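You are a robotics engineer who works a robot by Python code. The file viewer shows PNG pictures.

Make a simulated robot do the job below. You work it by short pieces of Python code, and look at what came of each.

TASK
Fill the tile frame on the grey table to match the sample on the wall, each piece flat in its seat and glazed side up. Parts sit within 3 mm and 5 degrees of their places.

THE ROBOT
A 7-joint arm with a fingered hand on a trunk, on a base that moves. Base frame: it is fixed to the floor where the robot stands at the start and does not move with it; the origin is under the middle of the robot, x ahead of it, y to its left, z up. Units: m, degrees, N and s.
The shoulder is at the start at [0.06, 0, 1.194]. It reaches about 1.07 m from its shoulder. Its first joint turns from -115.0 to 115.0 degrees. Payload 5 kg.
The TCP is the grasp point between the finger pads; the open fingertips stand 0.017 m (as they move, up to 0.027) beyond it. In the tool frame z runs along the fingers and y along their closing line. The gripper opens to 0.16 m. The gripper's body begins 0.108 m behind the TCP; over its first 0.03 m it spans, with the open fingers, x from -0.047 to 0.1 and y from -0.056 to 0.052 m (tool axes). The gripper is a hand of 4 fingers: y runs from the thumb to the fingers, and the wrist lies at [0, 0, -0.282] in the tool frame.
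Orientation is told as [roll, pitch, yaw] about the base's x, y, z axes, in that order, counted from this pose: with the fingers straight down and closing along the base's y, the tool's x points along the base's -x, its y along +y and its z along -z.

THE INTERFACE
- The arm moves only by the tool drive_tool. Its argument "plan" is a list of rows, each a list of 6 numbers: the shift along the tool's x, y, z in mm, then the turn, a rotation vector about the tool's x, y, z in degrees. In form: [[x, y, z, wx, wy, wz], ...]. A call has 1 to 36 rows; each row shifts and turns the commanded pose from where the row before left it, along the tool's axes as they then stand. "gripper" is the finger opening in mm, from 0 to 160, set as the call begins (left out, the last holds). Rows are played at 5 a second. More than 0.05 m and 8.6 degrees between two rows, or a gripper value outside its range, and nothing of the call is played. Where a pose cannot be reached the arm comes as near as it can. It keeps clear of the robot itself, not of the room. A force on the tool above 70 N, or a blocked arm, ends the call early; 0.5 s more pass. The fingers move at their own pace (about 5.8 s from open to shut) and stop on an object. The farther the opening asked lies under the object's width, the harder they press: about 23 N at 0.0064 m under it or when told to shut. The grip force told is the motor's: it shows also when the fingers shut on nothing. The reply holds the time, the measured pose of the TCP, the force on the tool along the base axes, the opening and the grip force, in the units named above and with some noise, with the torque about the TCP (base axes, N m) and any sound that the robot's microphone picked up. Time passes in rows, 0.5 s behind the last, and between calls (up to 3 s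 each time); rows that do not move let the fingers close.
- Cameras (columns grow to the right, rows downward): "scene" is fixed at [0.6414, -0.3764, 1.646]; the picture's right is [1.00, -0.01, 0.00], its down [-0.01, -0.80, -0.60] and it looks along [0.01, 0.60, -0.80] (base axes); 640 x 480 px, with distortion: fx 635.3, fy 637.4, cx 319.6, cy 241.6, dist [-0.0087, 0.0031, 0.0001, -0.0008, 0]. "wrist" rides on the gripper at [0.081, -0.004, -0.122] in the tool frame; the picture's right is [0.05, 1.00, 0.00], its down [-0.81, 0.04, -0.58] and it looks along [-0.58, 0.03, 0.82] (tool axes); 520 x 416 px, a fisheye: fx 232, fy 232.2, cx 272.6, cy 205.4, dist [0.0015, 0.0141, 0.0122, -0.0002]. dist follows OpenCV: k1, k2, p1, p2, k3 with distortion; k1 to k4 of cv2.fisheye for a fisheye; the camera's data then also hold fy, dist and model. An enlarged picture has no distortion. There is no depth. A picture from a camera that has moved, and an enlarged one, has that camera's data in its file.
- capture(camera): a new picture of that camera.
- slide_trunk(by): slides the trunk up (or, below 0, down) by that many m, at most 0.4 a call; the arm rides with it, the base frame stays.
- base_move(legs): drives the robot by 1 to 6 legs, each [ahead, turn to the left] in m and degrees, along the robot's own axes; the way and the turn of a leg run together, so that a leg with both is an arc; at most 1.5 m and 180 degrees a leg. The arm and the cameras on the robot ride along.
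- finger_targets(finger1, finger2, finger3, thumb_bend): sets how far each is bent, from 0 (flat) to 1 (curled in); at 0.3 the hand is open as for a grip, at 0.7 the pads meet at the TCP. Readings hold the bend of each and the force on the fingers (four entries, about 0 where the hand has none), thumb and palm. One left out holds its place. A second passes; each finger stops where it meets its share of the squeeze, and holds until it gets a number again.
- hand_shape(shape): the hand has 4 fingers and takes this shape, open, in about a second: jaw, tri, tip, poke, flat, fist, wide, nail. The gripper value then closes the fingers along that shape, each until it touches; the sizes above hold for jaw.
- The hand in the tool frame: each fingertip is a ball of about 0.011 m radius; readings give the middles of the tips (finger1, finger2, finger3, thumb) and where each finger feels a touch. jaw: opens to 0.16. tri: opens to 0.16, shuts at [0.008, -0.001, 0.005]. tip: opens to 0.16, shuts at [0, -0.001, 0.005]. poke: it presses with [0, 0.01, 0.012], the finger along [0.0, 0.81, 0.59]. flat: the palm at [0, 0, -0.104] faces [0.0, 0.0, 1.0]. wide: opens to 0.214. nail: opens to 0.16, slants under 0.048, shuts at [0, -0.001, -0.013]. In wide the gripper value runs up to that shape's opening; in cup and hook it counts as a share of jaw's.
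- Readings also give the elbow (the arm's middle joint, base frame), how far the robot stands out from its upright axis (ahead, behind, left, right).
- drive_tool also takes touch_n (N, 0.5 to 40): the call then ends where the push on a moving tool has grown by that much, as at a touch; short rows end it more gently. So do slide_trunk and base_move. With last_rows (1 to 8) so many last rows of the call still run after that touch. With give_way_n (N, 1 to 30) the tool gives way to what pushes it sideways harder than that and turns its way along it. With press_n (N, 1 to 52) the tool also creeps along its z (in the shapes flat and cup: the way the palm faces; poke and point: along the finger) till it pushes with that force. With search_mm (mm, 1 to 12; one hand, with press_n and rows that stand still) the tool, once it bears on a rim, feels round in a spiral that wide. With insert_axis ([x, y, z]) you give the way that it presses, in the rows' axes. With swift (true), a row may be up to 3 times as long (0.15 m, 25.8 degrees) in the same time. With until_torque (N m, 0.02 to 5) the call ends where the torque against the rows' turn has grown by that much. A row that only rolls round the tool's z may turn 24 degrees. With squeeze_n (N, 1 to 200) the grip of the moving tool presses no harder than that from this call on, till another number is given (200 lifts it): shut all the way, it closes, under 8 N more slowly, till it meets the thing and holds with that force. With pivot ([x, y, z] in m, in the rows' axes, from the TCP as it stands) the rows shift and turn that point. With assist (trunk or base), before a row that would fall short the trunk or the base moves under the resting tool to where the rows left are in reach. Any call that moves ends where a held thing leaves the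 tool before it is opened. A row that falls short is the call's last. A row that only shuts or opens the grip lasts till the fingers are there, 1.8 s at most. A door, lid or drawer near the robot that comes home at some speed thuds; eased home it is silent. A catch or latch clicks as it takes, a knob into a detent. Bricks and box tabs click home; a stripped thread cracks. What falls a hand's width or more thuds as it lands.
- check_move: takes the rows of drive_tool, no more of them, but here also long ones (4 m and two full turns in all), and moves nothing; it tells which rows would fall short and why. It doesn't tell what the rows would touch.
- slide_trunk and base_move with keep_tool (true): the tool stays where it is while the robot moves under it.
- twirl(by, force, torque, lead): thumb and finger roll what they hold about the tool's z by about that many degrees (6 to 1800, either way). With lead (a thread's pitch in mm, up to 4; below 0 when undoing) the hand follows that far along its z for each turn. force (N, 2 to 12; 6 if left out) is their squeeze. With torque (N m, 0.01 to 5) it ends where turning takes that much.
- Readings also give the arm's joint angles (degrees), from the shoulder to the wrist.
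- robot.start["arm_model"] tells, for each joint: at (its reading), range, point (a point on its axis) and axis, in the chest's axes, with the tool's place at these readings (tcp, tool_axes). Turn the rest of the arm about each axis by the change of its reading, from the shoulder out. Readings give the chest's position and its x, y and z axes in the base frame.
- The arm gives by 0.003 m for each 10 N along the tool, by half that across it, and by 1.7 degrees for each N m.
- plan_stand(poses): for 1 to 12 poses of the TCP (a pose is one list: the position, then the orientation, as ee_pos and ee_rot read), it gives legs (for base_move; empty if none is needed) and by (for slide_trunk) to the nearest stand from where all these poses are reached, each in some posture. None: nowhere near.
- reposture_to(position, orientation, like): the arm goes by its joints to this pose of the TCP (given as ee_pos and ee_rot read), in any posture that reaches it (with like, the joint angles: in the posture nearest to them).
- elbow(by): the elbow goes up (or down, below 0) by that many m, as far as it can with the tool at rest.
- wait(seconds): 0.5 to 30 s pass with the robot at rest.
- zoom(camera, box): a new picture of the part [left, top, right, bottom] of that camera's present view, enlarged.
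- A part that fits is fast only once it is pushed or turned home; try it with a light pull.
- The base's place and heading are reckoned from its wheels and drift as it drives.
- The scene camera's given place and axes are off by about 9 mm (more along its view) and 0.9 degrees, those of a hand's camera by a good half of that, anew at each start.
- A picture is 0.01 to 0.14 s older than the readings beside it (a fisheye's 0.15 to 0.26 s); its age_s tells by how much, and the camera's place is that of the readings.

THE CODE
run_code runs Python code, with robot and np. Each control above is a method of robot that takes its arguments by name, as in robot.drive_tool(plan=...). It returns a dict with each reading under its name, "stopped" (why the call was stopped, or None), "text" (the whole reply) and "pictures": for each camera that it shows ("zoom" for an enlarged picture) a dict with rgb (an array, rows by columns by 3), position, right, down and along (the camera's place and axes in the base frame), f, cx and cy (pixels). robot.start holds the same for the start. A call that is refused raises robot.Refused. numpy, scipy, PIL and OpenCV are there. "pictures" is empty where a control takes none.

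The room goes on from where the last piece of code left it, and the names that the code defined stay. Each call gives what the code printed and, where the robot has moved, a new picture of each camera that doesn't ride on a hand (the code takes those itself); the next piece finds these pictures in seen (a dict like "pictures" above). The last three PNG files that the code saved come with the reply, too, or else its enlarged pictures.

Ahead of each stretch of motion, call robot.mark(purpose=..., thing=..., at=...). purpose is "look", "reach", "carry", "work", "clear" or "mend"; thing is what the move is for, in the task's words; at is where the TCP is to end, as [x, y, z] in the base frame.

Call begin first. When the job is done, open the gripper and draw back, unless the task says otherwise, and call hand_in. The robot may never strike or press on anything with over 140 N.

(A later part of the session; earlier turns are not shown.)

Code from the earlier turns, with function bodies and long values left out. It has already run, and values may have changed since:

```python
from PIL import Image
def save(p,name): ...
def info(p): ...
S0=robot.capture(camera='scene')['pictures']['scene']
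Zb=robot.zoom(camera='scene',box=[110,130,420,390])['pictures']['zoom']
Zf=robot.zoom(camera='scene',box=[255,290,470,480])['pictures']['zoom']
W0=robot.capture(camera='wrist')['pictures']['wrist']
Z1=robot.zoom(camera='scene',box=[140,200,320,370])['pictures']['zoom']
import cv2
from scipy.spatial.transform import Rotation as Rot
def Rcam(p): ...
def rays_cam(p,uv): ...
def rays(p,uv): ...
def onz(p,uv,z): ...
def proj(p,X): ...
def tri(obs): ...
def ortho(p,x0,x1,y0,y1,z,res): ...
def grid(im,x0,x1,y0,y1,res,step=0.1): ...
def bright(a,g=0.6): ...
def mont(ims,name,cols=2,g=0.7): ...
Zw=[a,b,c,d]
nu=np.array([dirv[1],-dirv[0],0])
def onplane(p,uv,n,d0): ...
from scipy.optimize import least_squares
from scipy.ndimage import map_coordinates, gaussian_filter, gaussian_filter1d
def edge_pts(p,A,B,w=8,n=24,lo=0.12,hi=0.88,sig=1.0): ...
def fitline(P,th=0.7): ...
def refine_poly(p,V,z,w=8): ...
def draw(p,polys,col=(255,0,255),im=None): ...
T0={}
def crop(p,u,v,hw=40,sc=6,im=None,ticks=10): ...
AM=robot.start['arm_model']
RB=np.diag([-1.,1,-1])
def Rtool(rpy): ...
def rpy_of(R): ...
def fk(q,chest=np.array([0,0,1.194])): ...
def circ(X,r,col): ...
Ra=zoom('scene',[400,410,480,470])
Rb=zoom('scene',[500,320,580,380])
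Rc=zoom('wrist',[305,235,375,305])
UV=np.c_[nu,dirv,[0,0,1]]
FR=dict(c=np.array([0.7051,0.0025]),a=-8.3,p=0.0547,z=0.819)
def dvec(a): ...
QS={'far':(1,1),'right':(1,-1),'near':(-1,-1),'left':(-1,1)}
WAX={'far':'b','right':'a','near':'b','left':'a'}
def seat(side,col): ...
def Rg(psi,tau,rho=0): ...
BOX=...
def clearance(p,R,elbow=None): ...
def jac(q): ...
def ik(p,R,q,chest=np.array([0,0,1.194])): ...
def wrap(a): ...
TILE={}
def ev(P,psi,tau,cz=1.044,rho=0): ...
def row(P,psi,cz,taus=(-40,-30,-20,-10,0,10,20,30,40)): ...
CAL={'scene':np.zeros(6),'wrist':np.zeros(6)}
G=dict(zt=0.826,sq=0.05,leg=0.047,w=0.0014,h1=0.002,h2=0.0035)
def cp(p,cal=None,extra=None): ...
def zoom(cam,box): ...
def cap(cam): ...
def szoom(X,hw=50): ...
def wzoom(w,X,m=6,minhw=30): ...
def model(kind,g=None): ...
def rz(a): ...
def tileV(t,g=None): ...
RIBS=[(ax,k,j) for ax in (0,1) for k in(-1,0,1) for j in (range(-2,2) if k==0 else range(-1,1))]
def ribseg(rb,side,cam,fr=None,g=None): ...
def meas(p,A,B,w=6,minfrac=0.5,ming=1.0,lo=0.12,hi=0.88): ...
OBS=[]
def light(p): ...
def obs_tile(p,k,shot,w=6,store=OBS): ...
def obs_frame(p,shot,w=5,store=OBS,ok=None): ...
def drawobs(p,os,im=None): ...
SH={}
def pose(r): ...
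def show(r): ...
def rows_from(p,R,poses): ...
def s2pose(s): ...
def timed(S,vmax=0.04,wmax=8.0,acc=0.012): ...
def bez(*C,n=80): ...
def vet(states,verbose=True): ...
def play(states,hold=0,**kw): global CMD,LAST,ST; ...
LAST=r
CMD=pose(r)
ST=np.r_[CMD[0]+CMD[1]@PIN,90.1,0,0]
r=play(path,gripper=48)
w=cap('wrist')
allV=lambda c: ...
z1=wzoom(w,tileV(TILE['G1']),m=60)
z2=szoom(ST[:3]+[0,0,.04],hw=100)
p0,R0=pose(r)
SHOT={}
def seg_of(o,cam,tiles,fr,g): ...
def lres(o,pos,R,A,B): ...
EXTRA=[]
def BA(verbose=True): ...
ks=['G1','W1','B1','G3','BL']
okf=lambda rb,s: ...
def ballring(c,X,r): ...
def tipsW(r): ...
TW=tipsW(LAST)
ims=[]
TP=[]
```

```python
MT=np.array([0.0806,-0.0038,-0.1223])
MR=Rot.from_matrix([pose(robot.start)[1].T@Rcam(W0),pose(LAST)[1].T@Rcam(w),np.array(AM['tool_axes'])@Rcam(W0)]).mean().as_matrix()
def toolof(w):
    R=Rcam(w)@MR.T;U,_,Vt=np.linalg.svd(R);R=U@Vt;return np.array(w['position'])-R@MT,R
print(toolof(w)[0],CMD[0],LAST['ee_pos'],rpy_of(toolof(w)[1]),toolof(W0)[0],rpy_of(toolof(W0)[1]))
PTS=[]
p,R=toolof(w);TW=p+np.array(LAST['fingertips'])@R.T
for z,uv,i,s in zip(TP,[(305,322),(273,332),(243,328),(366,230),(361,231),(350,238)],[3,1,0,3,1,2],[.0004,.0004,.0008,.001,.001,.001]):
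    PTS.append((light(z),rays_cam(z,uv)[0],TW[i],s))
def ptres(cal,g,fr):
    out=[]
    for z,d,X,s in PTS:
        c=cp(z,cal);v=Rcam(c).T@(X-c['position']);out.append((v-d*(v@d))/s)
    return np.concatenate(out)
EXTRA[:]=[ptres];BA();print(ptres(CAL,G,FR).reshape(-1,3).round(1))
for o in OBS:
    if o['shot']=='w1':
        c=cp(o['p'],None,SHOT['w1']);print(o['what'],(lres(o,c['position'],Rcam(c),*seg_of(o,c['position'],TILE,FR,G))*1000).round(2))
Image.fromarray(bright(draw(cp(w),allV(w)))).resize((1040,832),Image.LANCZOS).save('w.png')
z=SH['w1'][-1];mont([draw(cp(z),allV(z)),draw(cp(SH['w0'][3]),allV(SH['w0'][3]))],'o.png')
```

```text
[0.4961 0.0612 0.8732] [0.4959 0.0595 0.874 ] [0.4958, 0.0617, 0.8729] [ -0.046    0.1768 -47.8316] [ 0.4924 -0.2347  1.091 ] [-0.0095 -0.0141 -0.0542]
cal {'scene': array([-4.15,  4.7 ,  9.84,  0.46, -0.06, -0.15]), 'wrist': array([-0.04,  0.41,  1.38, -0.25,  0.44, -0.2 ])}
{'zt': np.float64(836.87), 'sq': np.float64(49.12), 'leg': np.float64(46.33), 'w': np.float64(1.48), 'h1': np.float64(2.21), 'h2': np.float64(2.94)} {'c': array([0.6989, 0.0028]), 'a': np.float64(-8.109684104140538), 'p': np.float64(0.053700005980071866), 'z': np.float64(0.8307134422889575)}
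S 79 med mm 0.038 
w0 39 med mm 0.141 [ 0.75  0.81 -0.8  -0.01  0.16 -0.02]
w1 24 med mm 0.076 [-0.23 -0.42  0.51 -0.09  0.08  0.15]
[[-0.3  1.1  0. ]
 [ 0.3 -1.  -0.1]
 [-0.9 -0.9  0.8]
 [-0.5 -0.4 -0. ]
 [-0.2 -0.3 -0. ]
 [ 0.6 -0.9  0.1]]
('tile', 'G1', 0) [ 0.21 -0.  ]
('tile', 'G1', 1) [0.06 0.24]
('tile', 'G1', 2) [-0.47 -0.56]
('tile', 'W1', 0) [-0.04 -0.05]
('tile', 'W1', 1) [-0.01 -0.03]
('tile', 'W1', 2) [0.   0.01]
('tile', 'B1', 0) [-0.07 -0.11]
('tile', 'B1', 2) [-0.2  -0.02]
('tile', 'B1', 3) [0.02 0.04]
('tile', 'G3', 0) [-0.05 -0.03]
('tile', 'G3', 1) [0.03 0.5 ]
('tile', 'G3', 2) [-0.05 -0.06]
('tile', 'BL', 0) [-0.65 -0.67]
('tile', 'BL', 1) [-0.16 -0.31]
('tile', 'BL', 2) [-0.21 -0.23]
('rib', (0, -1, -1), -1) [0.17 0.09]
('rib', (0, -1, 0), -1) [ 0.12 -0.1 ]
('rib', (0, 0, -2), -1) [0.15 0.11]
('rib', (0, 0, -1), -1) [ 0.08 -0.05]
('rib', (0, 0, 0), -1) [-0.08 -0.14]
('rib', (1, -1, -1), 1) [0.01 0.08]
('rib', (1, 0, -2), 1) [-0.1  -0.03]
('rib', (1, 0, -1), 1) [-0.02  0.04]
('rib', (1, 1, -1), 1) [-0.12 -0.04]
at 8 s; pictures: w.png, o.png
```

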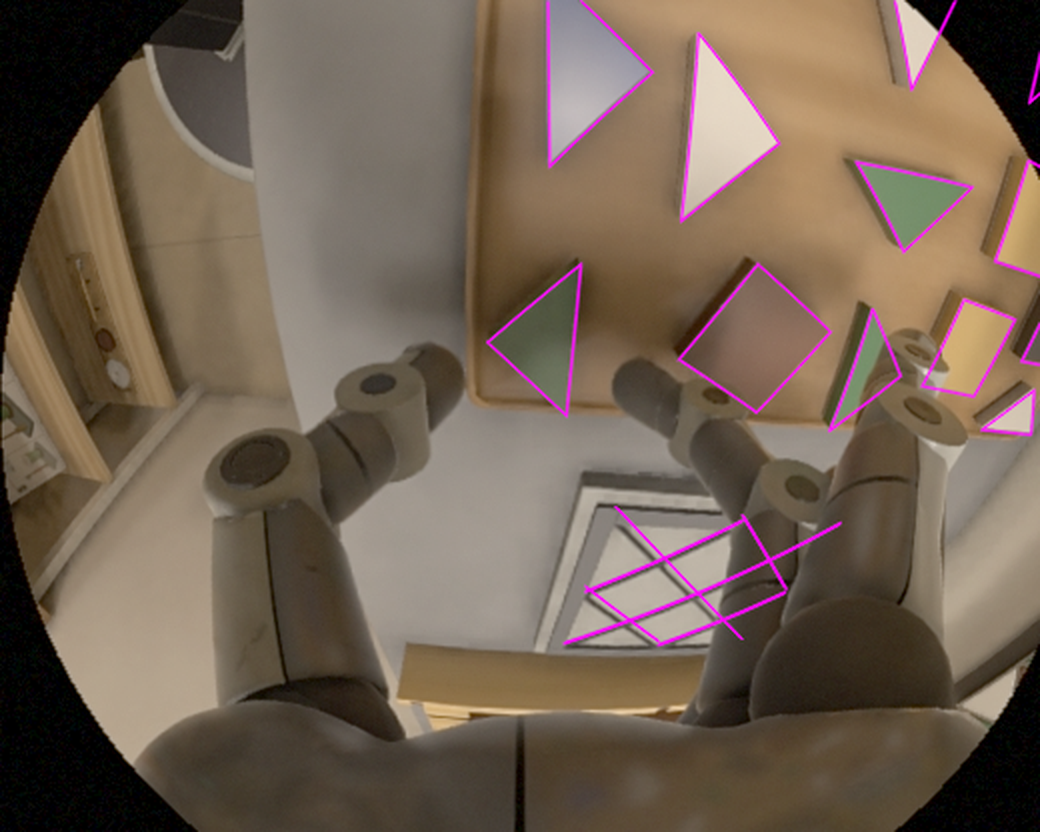

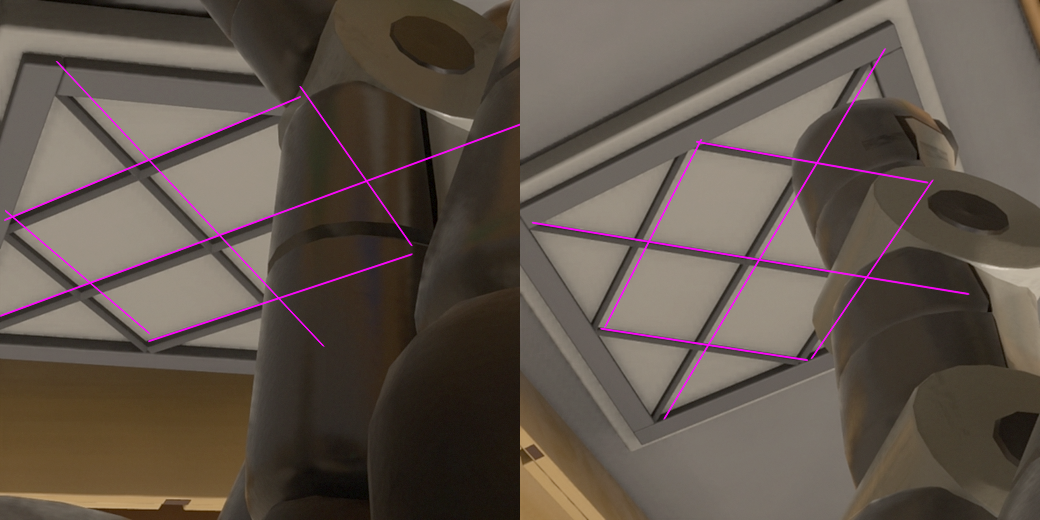

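```python
def edge_pts(p,A,B,w=8,n=24,lo=0.12,hi=0.88,pol=None):
    im=p['_g'];ts=np.linspace(lo,hi,n);X=A[None]+ts[:,None]*(B-A)[None]
    uv=proj(p,X);t=proj(p,X+1e-4*(B-A)/np.linalg.norm(B-A))-uv;t/=np.linalg.norm(t,axis=1)[:,None];nn=np.c_[t[:,1],-t[:,0]]
    if pol is not None: nn*=np.sign(((proj(p,X+1e-4*pol)-uv)*nn).sum(1))[:,None]
    s=np.arange(-w,w+.01,0.25);out=[]
    for q,m in zip(uv,nn):
        L=q[None]+s[:,None]*m[None]
        if L.min()<1 or L[:,0].max()>im.shape[1]-2 or L[:,1].max()>im.shape[0]-2: continue
        pr=np.stack([map_coordinates(im[...,c],[L[:,1],L[:,0]],order=1) for c in range(3)],1)
        d=gaussian_filter1d(pr,2,axis=0,order=1,mode='nearest')*4
        g=np.linalg.norm(d,axis=1) if pol is None else d.sum(1)/3**.5
        k=g.argmax()
        if 1<k<len(s)-2: out.append([*L[k],g[k]])
    return np.array(out).reshape(-1,3)
def meas(p,A,B,w=6,minfrac=0.5,ming=1.0,lo=0.12,hi=0.88,pol=None):
    c=cp(p,None,p.get('extra'))
    if min((A-c['position'])@c['along'],(B-c['position'])@c['along'])<0.02: return None
    P=edge_pts(c,A,B,w=w,lo=lo,hi=hi,pol=pol);P=P[P[:,2]>ming]
    if len(P)<max(24*minfrac,4): return None
    L,inl=fitline(P[:,:2],0.6)
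    if inl.sum()<24*minfrac: return None
    Q=P[inl,:2][[0,-1]];return Q-np.outer(Q@L[:2]+L[2],L[:2])
def obs_frame(p,shot,w=5,store=OBS,ok=None,fr=None):
    out=[];cam=cp(p)['position']
    for rb in RIBS:
        for side in(-1,1):
            if ok is not None and not ok(rb,side): continue
            Q=meas(p,*ribseg(rb,side,cam,fr),w=w,ming=5,lo=0.16,hi=0.84,pol=rz(FR['a'])[:,1-rb[0]]*side)
            if Q is not None: out.append(dict(p=light(p),shot=shot,what=('rib',rb,side),uv=Q,d=rays_cam(p,Q)))
    store+=out;return out
OBS[:]=[o for o in OBS if not(o['shot']!='S' and o['what'][0]=='rib')];BA()
FR['z']=G['zt']-0.002
for ww in (14,6):
    OBS[:]=[o for o in OBS if not(o['shot']!='S' and o['what'][0]=='rib')]
    if ww>10:
        x=tri([(cp(dict(Zf,cam='scene')),(320,228)),(cp(SH['w1'][-1]),(212,244))]);print(x);FR['c']=x[0][:2];FR['z']=x[0][2]-0.0012
    za=SH['w1'][-1];zb=SH['w0'][3]
    ims=[drawobs(za,obs_frame(za,'w1',w=ww,ok=okf)),drawobs(zb,obs_frame(zb,'w0',w=ww,ok=lambda rb,s: proj(zb,np.array(ribseg(rb,s,zb['position'])))[:,0].max()<290))]
    BA()
print(ptres(CAL,G,FR).reshape(-1,3).round(1));mont(ims,'o.png')
```

```text
cal {'scene': array([-1.06,  2.74,  5.01,  0.39, -0.22, -0.23]), 'wrist': array([-0.38,  0.08,  1.22, -0.35,  0.54, -0.23])}
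{'zt': np.float64(836.74), 'sq': np.float64(49.38), 'leg': np.float64(46.54), 'w': np.float64(1.1), 'h1': np.float64(1.87), 'h2': np.float64(3.5)} {'c': array([ 0.6854, -0.0913]), 'a': np.float64(-7.978946969243486), 'p': np.float64(0.04053660691686816), 'z': np.float64(1.0320369644245768)}
S 79 med mm 0.015 
w0 20 med mm 0.041 [ 0.38  0.05 -0.28 -0.08  0.22 -0.03]
w1 15 med mm 0.047 [-0.13 -0.12 -0.19  0.01  0.01  0.12]
(array([0.7004, 0.0017, 0.8356]), [np.float64(0.0001944301867121977), np.float64(0.0001946816735961606)])
cal {'scene': array([-1.36,  2.97,  4.69,  0.41, -0.19, -0.24]), 'wrist': array([-0.47, -0.26,  1.11, -0.49,  0.57, -0.2 ])}
{'zt': np.float64(837.03), 'sq': np.float64(49.39), 'leg': np.float64(46.53), 'w': np.float64(1.46), 'h1': np.float64(2.4), 'h2': np.float64(4.38)} {'c': array([0.7   , 0.0004]), 'a': np.float64(-7.992917341475557), 'p': np.float64(0.05365127125023514), 'z': np.float64(0.8355217420397172)}
S 79 med mm 0.019 
w0 30 med mm 0.027 [ 0.41  0.05 -0.22 -0.    0.2  -0.03]
w1 27 med mm 0.04 [-0.21 -0.15 -0.33 -0.09  0.03  0.14]
cal {'scene': array([-1.37,  2.92,  4.61,  0.4 , -0.19, -0.24]), 'wrist': array([-0.45, -0.24,  1.12, -0.48,  0.56, -0.2 ])}
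{'zt': np.float64(837.01), 'sq': np.float64(49.39), 'leg': np.float64(46.53), 'w': np.float64(1.47), 'h1': np.float64(2.36), 'h2': np.float64(4.37)} {'c': array([0.7   , 0.0004]), 'a': np.float64(-7.991372119297499), 'p': np.float64(0.053664582947040226), 'z': np.float64(0.8354655881738746)}
S 79 med mm 0.022 
w0 34 med mm 0.02 [ 0.39  0.03 -0.21 -0.    0.2  -0.03]
w1 33 med mm 0.027 [-0.18 -0.14 -0.33 -0.08  0.02  0.13]
[[ 0.   1.2  0.1]
 [ 0.3 -0.8 -0.1]
 [-1.1 -0.6  1. ]
 [-0.5 -0.6  0. ]
 [-0.4 -0.2 -0. ]
 [-0.1 -0.4  0. ]]
at 8 s; pictures: o.png
```

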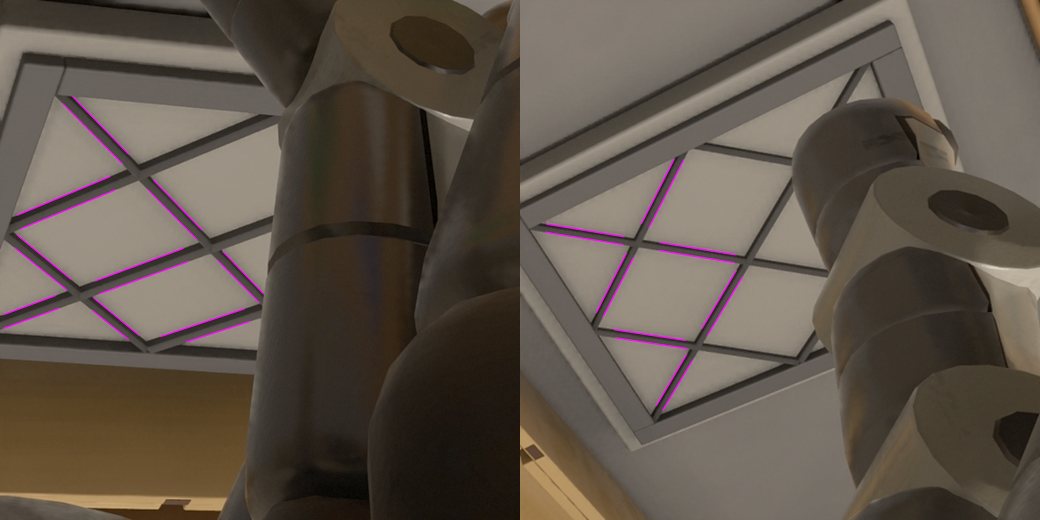

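```python
cs=lambda p: cp(dict(p,cam='scene'));cw=lambda p,s=None: cp(dict(p,cam='wrist'),None,SHOT.get(s))
zt=0.823
P=np.vstack([onz(cs(Zw[0]),[(45,150),(455,478)],zt),onz(cs(Zw[1]),[(2,25),(570,478)],zt),onz(cs(Zw[2]),[(75,2),(638,452)],zt)]);print('wall',P@nu);uw=(P@nu).min()
sh=onplane(cs(S0),[(439,21),(438,31)],nu,uw);print('shelf',sh@UV,onz(cs(S0),[(315,92)],sh[0,2])@UV)
print('sample',onplane(cs(S0),[(470,72),(603,153),(545,271),(442,194)],nu,uw-0.008)@UV)
for a,b in [((cs(Ra),(322,181)),(cw(Rc,'w0'),(156,148))),((cs(Rb),(263,199)),(cw(Rc,'w0'),(375,387)))]:
    X,e=tri([a,b]);print('rack',X@UV,e)
print(onz(cs(Ra),[(287,189),(10,442)],X[2])@UV)
ims=[]
for i,k in((0,'G1'),(3,'G3'),(2,'B1')):
    z=cw(SH['w1'][i],'w1');V=tileV(TILE[k]);ims.append(draw(z,[V-[0,0,0.010]],(0,255,255),draw(z,[V])))
zr=wzoom(w,tileV(TILE['G1'])[0]+[0,-0.025,-0.01],minhw=35);ims.append(zr['rgb'])
mont(ims,'o.png',g=0.55)
c=TILE['G1']['c'];zz=wzoom(w,tileV(TILE['G1']),m=40)
a=[grid(ortho(pp,c[0]-.06,c[0]+.04,c[1]-.06,c[1]+.04,0.829,0.0002),c[0]-.06,c[0]+.04,c[1]-.06,c[1]+.04,0.0002,0.02) for pp in (cw(zz,'w1'),cs(Z1))]
mont(a,'o2.png');print(tileV(TILE['G1']))
```

```text
wall [0.7951 0.7965 0.7955 0.7976 0.7951 0.7968]
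shelf [[ 0.7951 -0.283   1.1915]
 [ 0.7951 -0.284   1.1781]] [[ 0.5953 -0.2848  1.1915]]
sample [[ 0.7871 -0.3475  1.1578]
 [ 0.7871 -0.5328  1.161 ]
 [ 0.7871 -0.5327  0.9412]
 [ 0.7871 -0.3472  0.938 ]]
rack [ 0.5431 -0.5807  0.8747] [np.float64(4.94320772516182e-05), np.float64(4.92681824453333e-05)]
rack [ 0.7279 -0.5804  0.8742] [np.float64(0.00019277753354616503), np.float64(0.0001925579910699069)]
[[ 0.5383 -0.5779  0.8742]
 [ 0.4782 -0.5772  0.8742]]
[[0.4817 0.0459 0.837 ]
 [0.5281 0.0437 0.837 ]
 [0.4839 0.0924 0.837 ]]
at 8 s; pictures: o.png, o2.png
```

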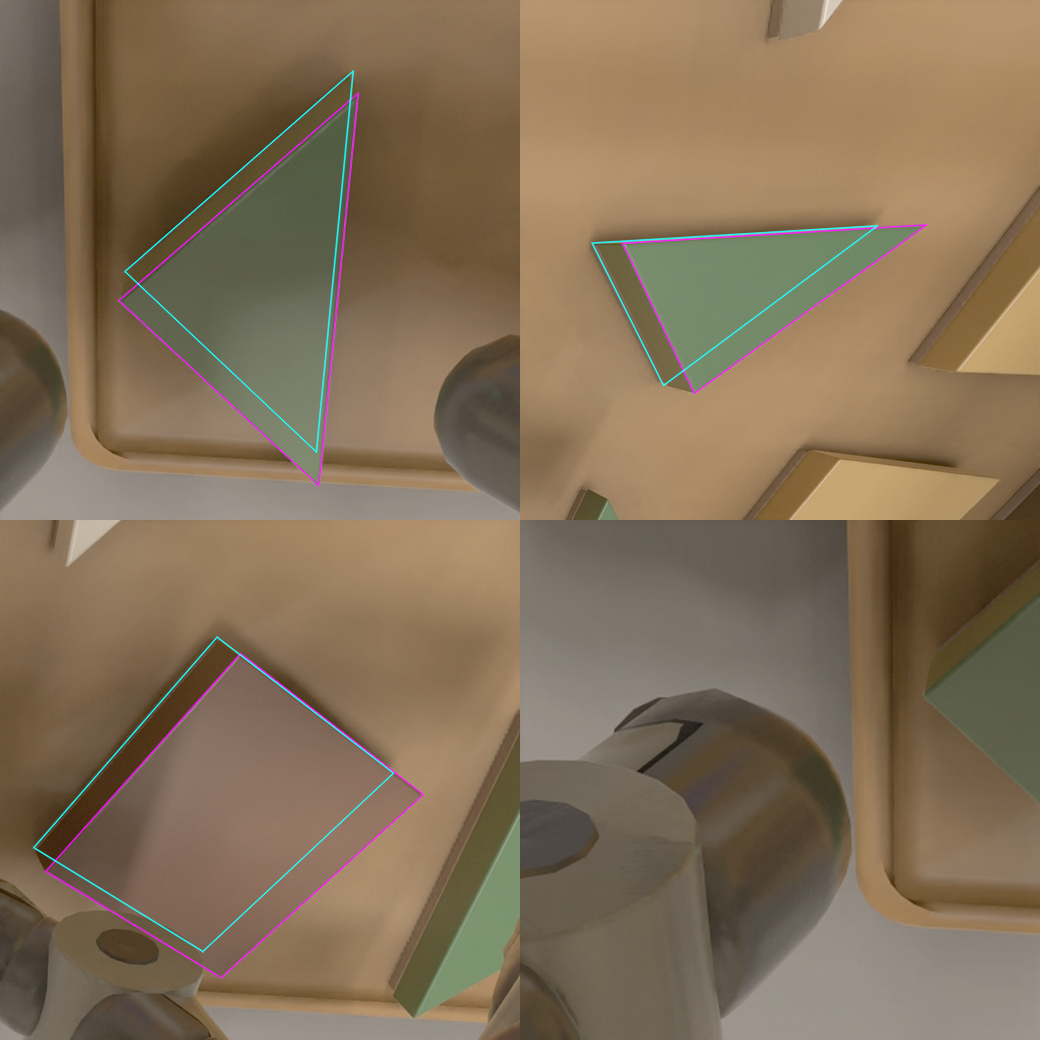

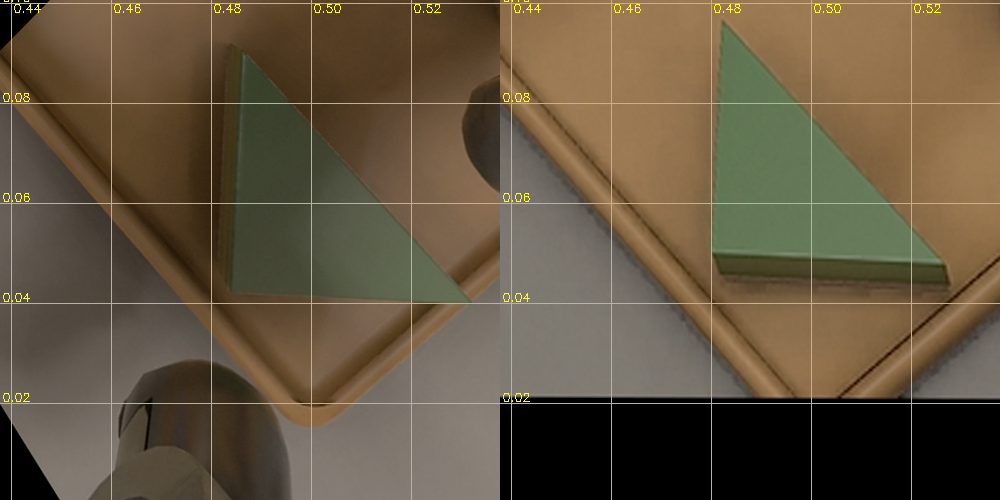

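```python
p,R=toolof(w);c=cp(w)
for n,uv,xx in(('th dist',(377,383),.013),('th mid',(252,461),.0135),('f dist',(716,396),.0115),('f mid',(803,488),.012),('f1 dist',(918,352),.0415),('f1 mid',(920,408),.042)):
    X=onplane(c,[(uv[0]/2-.25,uv[1]/2-.25)],R[:,0],p@R[:,0]+xx)[0];print(n,R.T@(X-p))
p0,R0=toolof(W0)
for n,uv,xx in(('th dist160',(254,381),.013),('th mid160',(241,467),.0135),('f dist160',(816,412),.0115)):
    X=onplane(cw(W0),[(uv[0]/2-.25,uv[1]/2-.25)],R0[:,0],p0@R0[:,0]+xx)[0];print(n,R0.T@(X-p0))
o=ortho(cs(Zb),0.28,0.82,0.0,0.5,0.8285,0.0005);Image.fromarray(bright(grid(o,0.28,0.82,0,0.5,0.0005,0.05))).save('ortho.png')
# rim cross-section from both cameras, on the rim between the tile and the frame
fig=[]
for nm,pp in(('w1',cw(zz,'w1')),('w0',cw(SH['w0'][0],'w0')),('S',cs(T0['G1']['pic']))):
  for A,ang in(((0.465,0.055),41.8),((0.512,0.025),131.8)):
    n=dvec(ang);t=dvec(ang+90);s=np.arange(-.015,.015,.0001);tt=np.arange(-.005,.005,.0001)
    X=np.r_[A,0.8285]+s[None,:,None]*n+tt[:,None,None]*t;uv=proj(pp,X.reshape(-1,3)).astype(np.float32).reshape(len(tt),len(s),2)
    im=cv2.resize(cv2.remap(pp['rgb'],uv[...,0],uv[...,1],cv2.INTER_CUBIC),None,fx=2,fy=1.5)
    for k in range(-14,15,2): cv2.line(im,((k+15)*20,0),((k+15)*20,8),(0,255,255));cv2.putText(im,str(k),((k+15)*20-8,20),0,.35,(0,255,255))
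    d=pp['position']-np.r_[A,.8285];cv2.putText(im,'%s %.1f deg'%(nm,np.degrees(np.arctan2(d@n,d[2]))),(5,140),0,.5,(255,255,0));fig.append(im)
mont(fig,'o.png')
```

```text
th dist [ 0.013  -0.046  -0.0178]
th mid [ 0.0135 -0.0673 -0.0529]
f dist [ 0.0115  0.0502 -0.0142]
f mid [ 0.012   0.0613 -0.0528]
f1 dist [ 0.0415  0.1004 -0.032 ]
f1 mid [ 0.042   0.0746 -0.0612]
th dist160 [ 0.013  -0.0861 -0.0188]
th mid160 [ 0.0135 -0.0693 -0.0552]
f dist160 [ 0.0115  0.0832 -0.0197]
at 8 s; pictures: ortho.png, o.png
```

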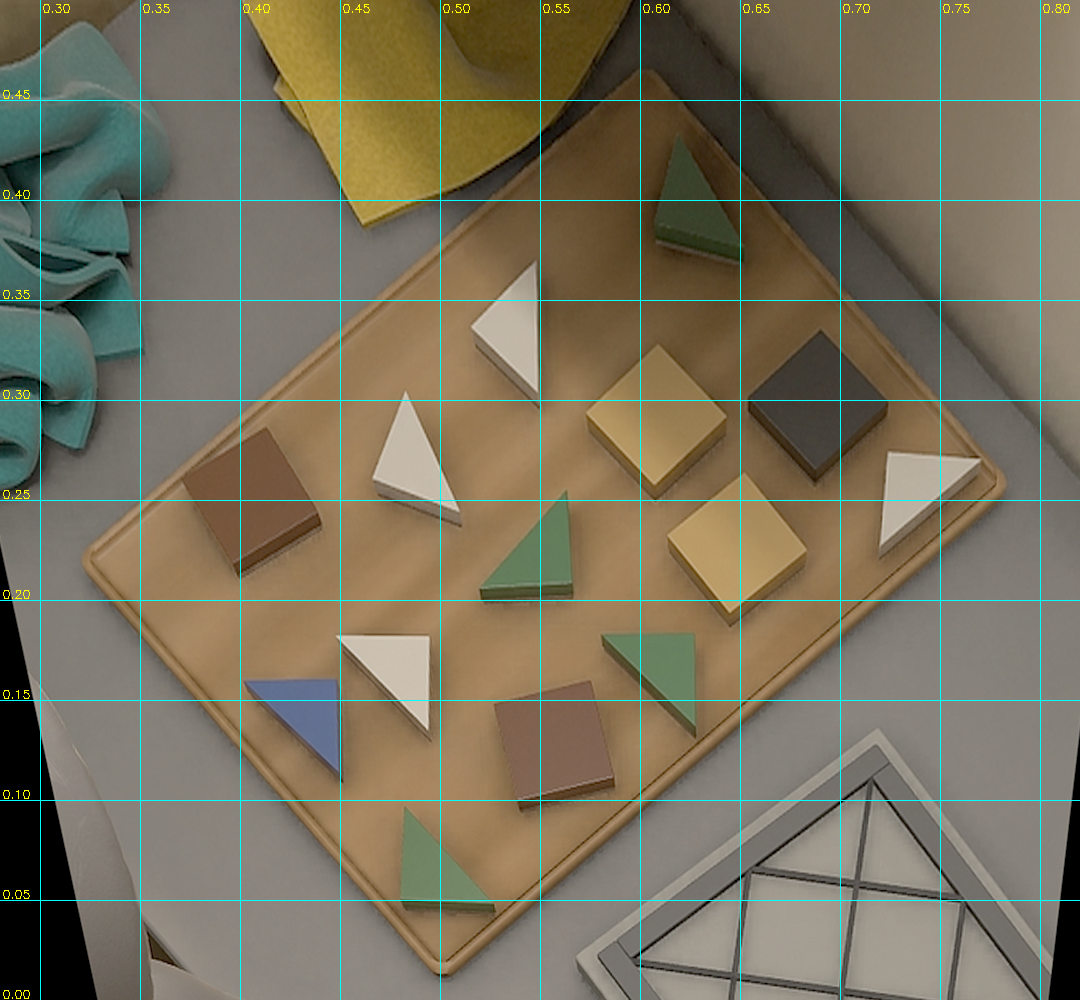

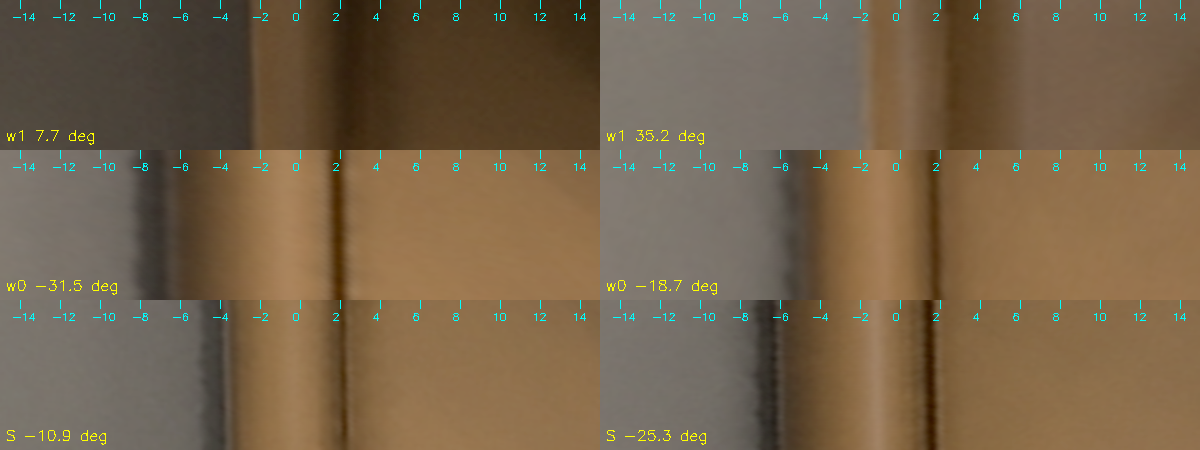

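```python
BOX.update({'wall':([0.795,-2,0],[1,2,3]),'shelf':([0.595,-0.285,1.175],[0.81,0.3,1.5]),'sample':([0.77,-0.533,0.938],[0.81,-0.347,1.162]),'rack':([0.32,-0.9,0.8],[0.75,-0.5772,0.875]),
  'teal':([0.32,0.01,0.8],[0.57,0.17,0.87]),'yellow':([0.6,-0.025,0.8],[0.8,0.17,0.875])})
def handspheres(op=0.05):
    d=(op-0.048)/2;H=[]
    def chain(x,pts,r,n=3):
        for a,b in zip(pts[:-1],pts[1:]):
            for t in np.linspace(0,1,n,endpoint=False): H.append([x,a[0]+t*(b[0]-a[0]),a[1]+t*(b[1]-a[1]),r])
    chain(0,[(0.0344+d,0.0065),(0.050+.8*d,-0.014),(0.061+.2*d,-0.053),(0.045,-0.11)],0.011)
    chain(0,[(-0.0369-d,0.0046),(-0.046-.8*d,-0.018),(-0.0673-.2*d,-0.053),(-0.04,-0.11)],0.0128)
    for sx in(-.03,.03): chain(sx,[(0.122,-0.012),(0.1004,-0.032),(0.0746,-0.061),(0.045,-0.11)],0.0115)
    for x in(-.03,0,.03):
        for y in(-.037,0,.037):
            for z in(-.12,-.15): H.append([x,y,z,0.025])
    return np.array(H+[[0.081,-0.004,-0.125,0.025],[0,0,-.19,.045],[0,0,-.23,.05],[0,0,-.282,.056]])
HS=handspheres();PIN=np.array([-0.0002,-0.0005,0.0065]);TH=0.010
def seat(side,col):
    sa,sb=QS[side];p=FR['p'];g=(p-G['sq'])/2;L=p-g*(2+2**.5)
    if col in 'BO': l=np.array([sa*p/2,sb*p/2,0]);phi=FR['a']
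    else:
        ax=WAX[side] if col=='W' else {'a':'b','b':'a'}[WAX[side]]
        l=np.array([sa*(g+L/3+(p if ax=='a' else 0)),sb*(g+L/3+(p if ax=='b' else 0)),0]);phi=FR['a']+np.degrees(np.arctan2(sb,sa))
    return np.r_[FR['c'],FR['z']]+rz(FR['a'])@l,phi
def truetool(w,e):
    a=cp(w);b=cp(w,None,e);p,R=toolof(w);D=Rcam(b)@np.linalg.inv(Rcam(a));U,_,Vt=np.linalg.svd(D@R);return b['position']+D@(p-a['position']),U@Vt
def state_of(p,R,near):
    e=Rot.from_matrix(RB@R).as_euler('ZXY',degrees=True);psi=90-e[0];psi=near+wrap(psi-near);return np.r_[p+R@PIN,psi,e[2],e[1]]
def sync(p,R):
    global CMD,ST
    CMD=(p,R);ST=state_of(p,R,ST[3]);assert np.abs(s2pose(ST)[1]-R).max()<1e-6
def mark(purpose,thing,s): robot.mark(purpose=purpose,thing=thing,at=[round(float(x),4) for x in s2pose(s)[0]])
sync(*truetool(w,SHOT['w1']));print(ST)
HT=G['leg']/2**.5
t=TILE['G1'];Pg=np.r_[t['c'][:2],G['zt']]-dvec(t['phi'])*HT/6
goal=np.r_[Pg+[0,0,0.0032],t['phi'],0,0];print(goal)
path=timed(bez(ST,np.r_[goal[:2],goal[2]+.015,goal[3:]],goal),vmax=0.006,acc=0.004)
mark('reach','green triangle tile',goal)
r=play(path,touch_n=4)
w=cap('wrist');print(state_of(*toolof(w),ST[3]))
z1=wzoom(w,tileV(TILE['G1']),m=30);z2=szoom(ST[:3],hw=45)
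mont([draw(cp(z1),allV(z1)),z2],'o.png')
```

```text
[ 0.4957  0.0608  0.8671 42.0781  0.0984 -0.0529]
[ 0.4938  0.057   0.8402 42.2712  0.      0.    ]
t 9.3 stop stopped in row 5: the force on the tool changed by as much as was asked; the commanded pose now lies on the row's line, as far along as the tool got pos [0.4954, 0.0565, 0.8558] rot [0.2, 0.3, -48.0] F [1.2, 0.5, 2.9] open 0.048 ff 0.1 [0.0, 2.3, 0.0, 0.0, 0.0, 0.1]
  tips [-0.0006, 0.0345, 0.0066] [-0.0004, -0.0369, 0.0046] q [-2.4, 12.4, 5.4, 120.0, -16.0, 55.5, -48.3] elbow [0.18, 0.0071, 1.3733] chest 1.0051
   ['touch: [-, [-0.0022, 0.0335, 0.0188], -, -]', "joints allow a turn about the tool's z of: [230.0, -130.0]", "stopped in row 5: the force on the tool changed by as much as was asked; the commanded pose now lies on the row's line, as far along as the tool got"]
  err mm [0. 0. 0.] deg [0. 0. 0.]
[ 0.4951  0.0571  0.8496 42.0957  0.1842 -0.2016]
at 9 s; pictures: scene, o.png
```

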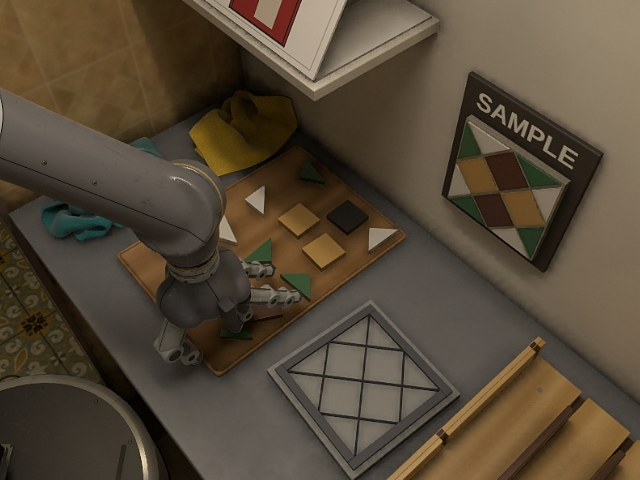

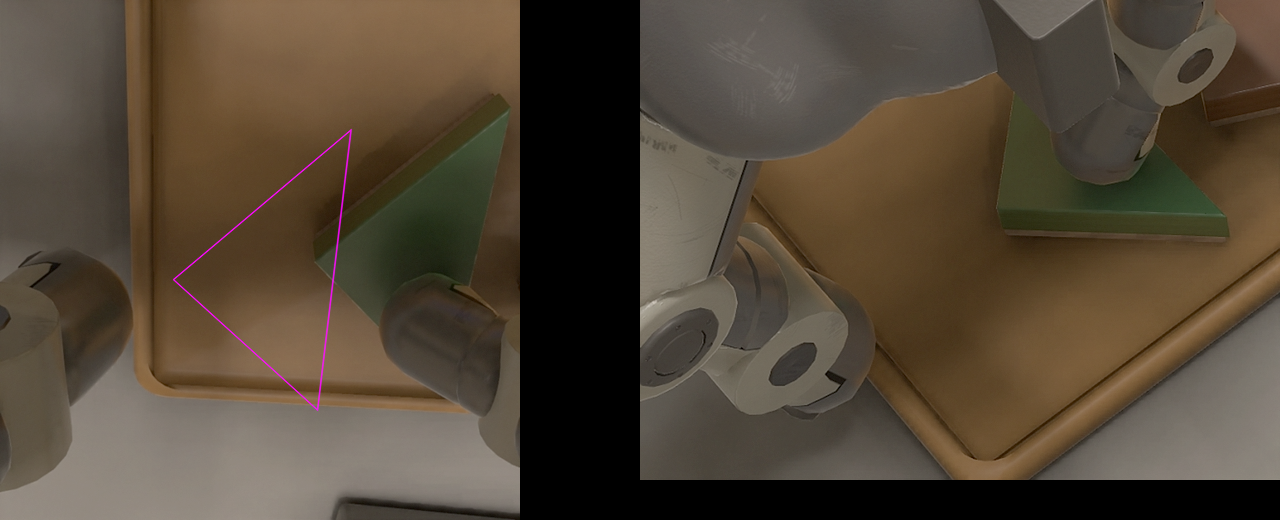

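```python
Image.fromarray(bright(draw(cp(w),allV(w)))).resize((1040,832),Image.LANCZOS).save('w.png')
za=zoom('scene',[110,130,420,390]);zb=szoom(np.r_[FR['c'],FR['z']],hw=110)
mont([draw(cp(za),allV(za)),draw(cp(zb),allV(zb))],'o.png')
V=onz(cp(z1),[(315,262),(509,105)],G['zt']);print(V,np.linalg.norm(V[0]-V[1]))
```

```text
[[0.4994 0.0693 0.837 ]
 [0.5007 0.1156 0.837 ]] 0.046288025987985114
at 9 s; pictures: w.png, o.png
```

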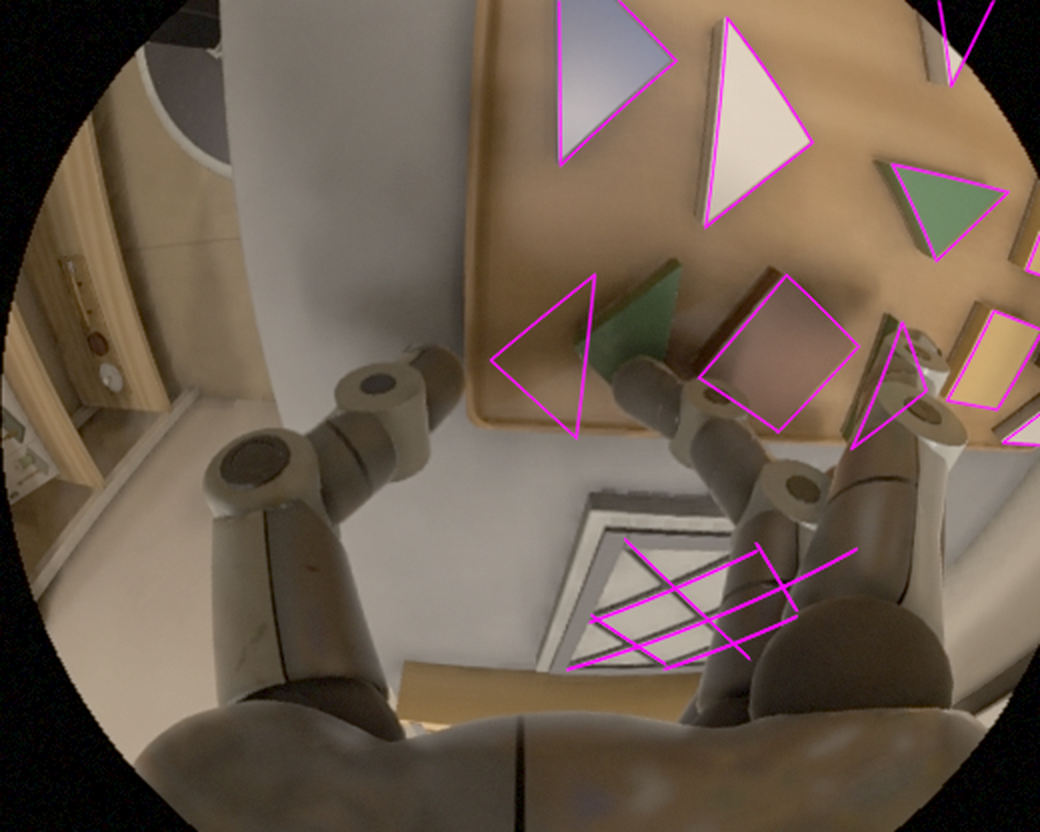

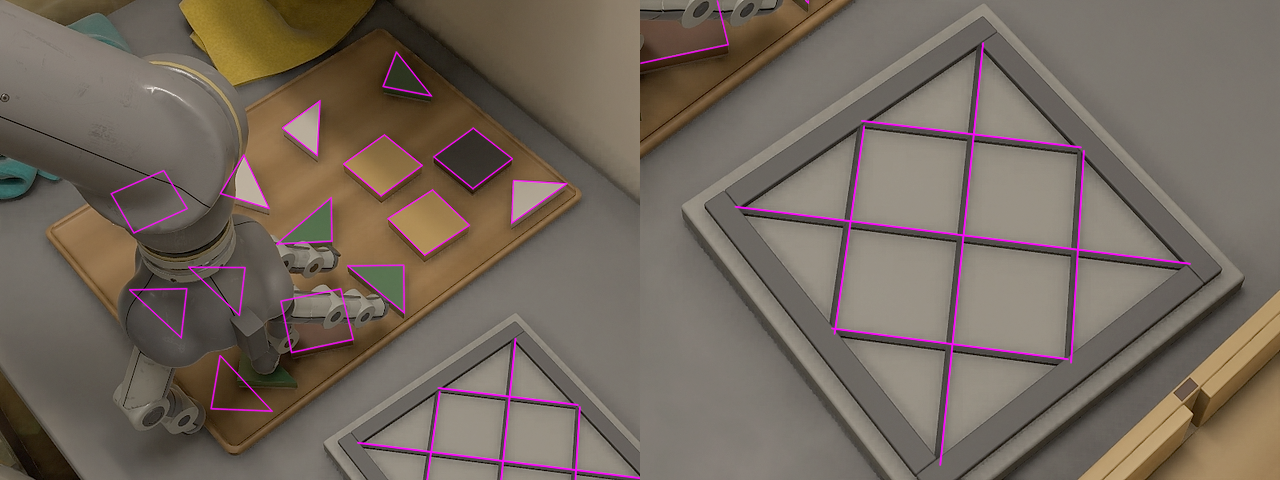

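```python
TILE['G1old']=dict(TILE['G1'],gone=True)
for o in OBS:
    if o['what'][:2]==('tile','G1'): o['what']=('tile','G1old',o['what'][2])
ph=np.degrees(np.arctan2(*(V[1]-V[0])[1::-1]))-45
TILE['G1']=dict(kind='t',phi=ph,c=V[0]+dvec(ph)*2*HT/3)
ims=[drawobs(z2,obs_tile(z2,'G1','S',w=6))]
for k in ['G1','W1','B1','G3']:
    z=wzoom(w,tileV(TILE[k]),m=12);ims.append(drawobs(z,obs_tile(z,k,'w2',w=7)))
z=wzoom(w,np.r_[FR['c'],FR['z']],minhw=55);ims.append(drawobs(z,obs_frame(z,'w2',w=10,ok=okf)))
BA();mont(ims,'o.png',cols=3);print(TILE['G1'])
p,R=toolof(w);sc=cap('scene');el=np.array(LAST['elbow']);wr=p+R@[0,0,-.282]
Image.fromarray(draw(cp(sc),[ballring(cp(sc),wr+t*(el-wr),0.05) for t in(0,.2,.4,.6)]+[ballring(cp(sc),p+R@[0,0,-.21],0.04)])).resize((1280,960),Image.LANCZOS).save('arm.png')
```

```text
cal {'scene': array([-1.47,  3.78,  4.7 ,  0.45, -0.19, -0.23]), 'wrist': array([-0.62, -0.25,  1.1 , -0.48,  0.63, -0.18])}
{'zt': np.float64(837.04), 'sq': np.float64(49.4), 'leg': np.float64(46.54), 'w': np.float64(1.46), 'h1': np.float64(2.35), 'h2': np.float64(4.38)} {'c': array([0.6999, 0.0003]), 'a': np.float64(-8.002303624413887), 'p': np.float64(0.053651229257570945), 'z': np.float64(0.835557229887948)}
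S 81 med mm 0.025 
w0 34 med mm 0.024 [ 0.37  0.01 -0.17  0.01  0.15 -0.05]
w1 33 med mm 0.03 [-0.14 -0.12 -0.42 -0.08 -0.05  0.11]
w2 27 med mm 0.022 [ 0.11  0.01 -0.01 -0.01  0.16  0.05]
{'kind': 't', 'phi': np.float64(42.45153606736395), 'c': array([0.5156, 0.0845, 0.837 ])}
at 9 s; pictures: o.png, arm.png
```

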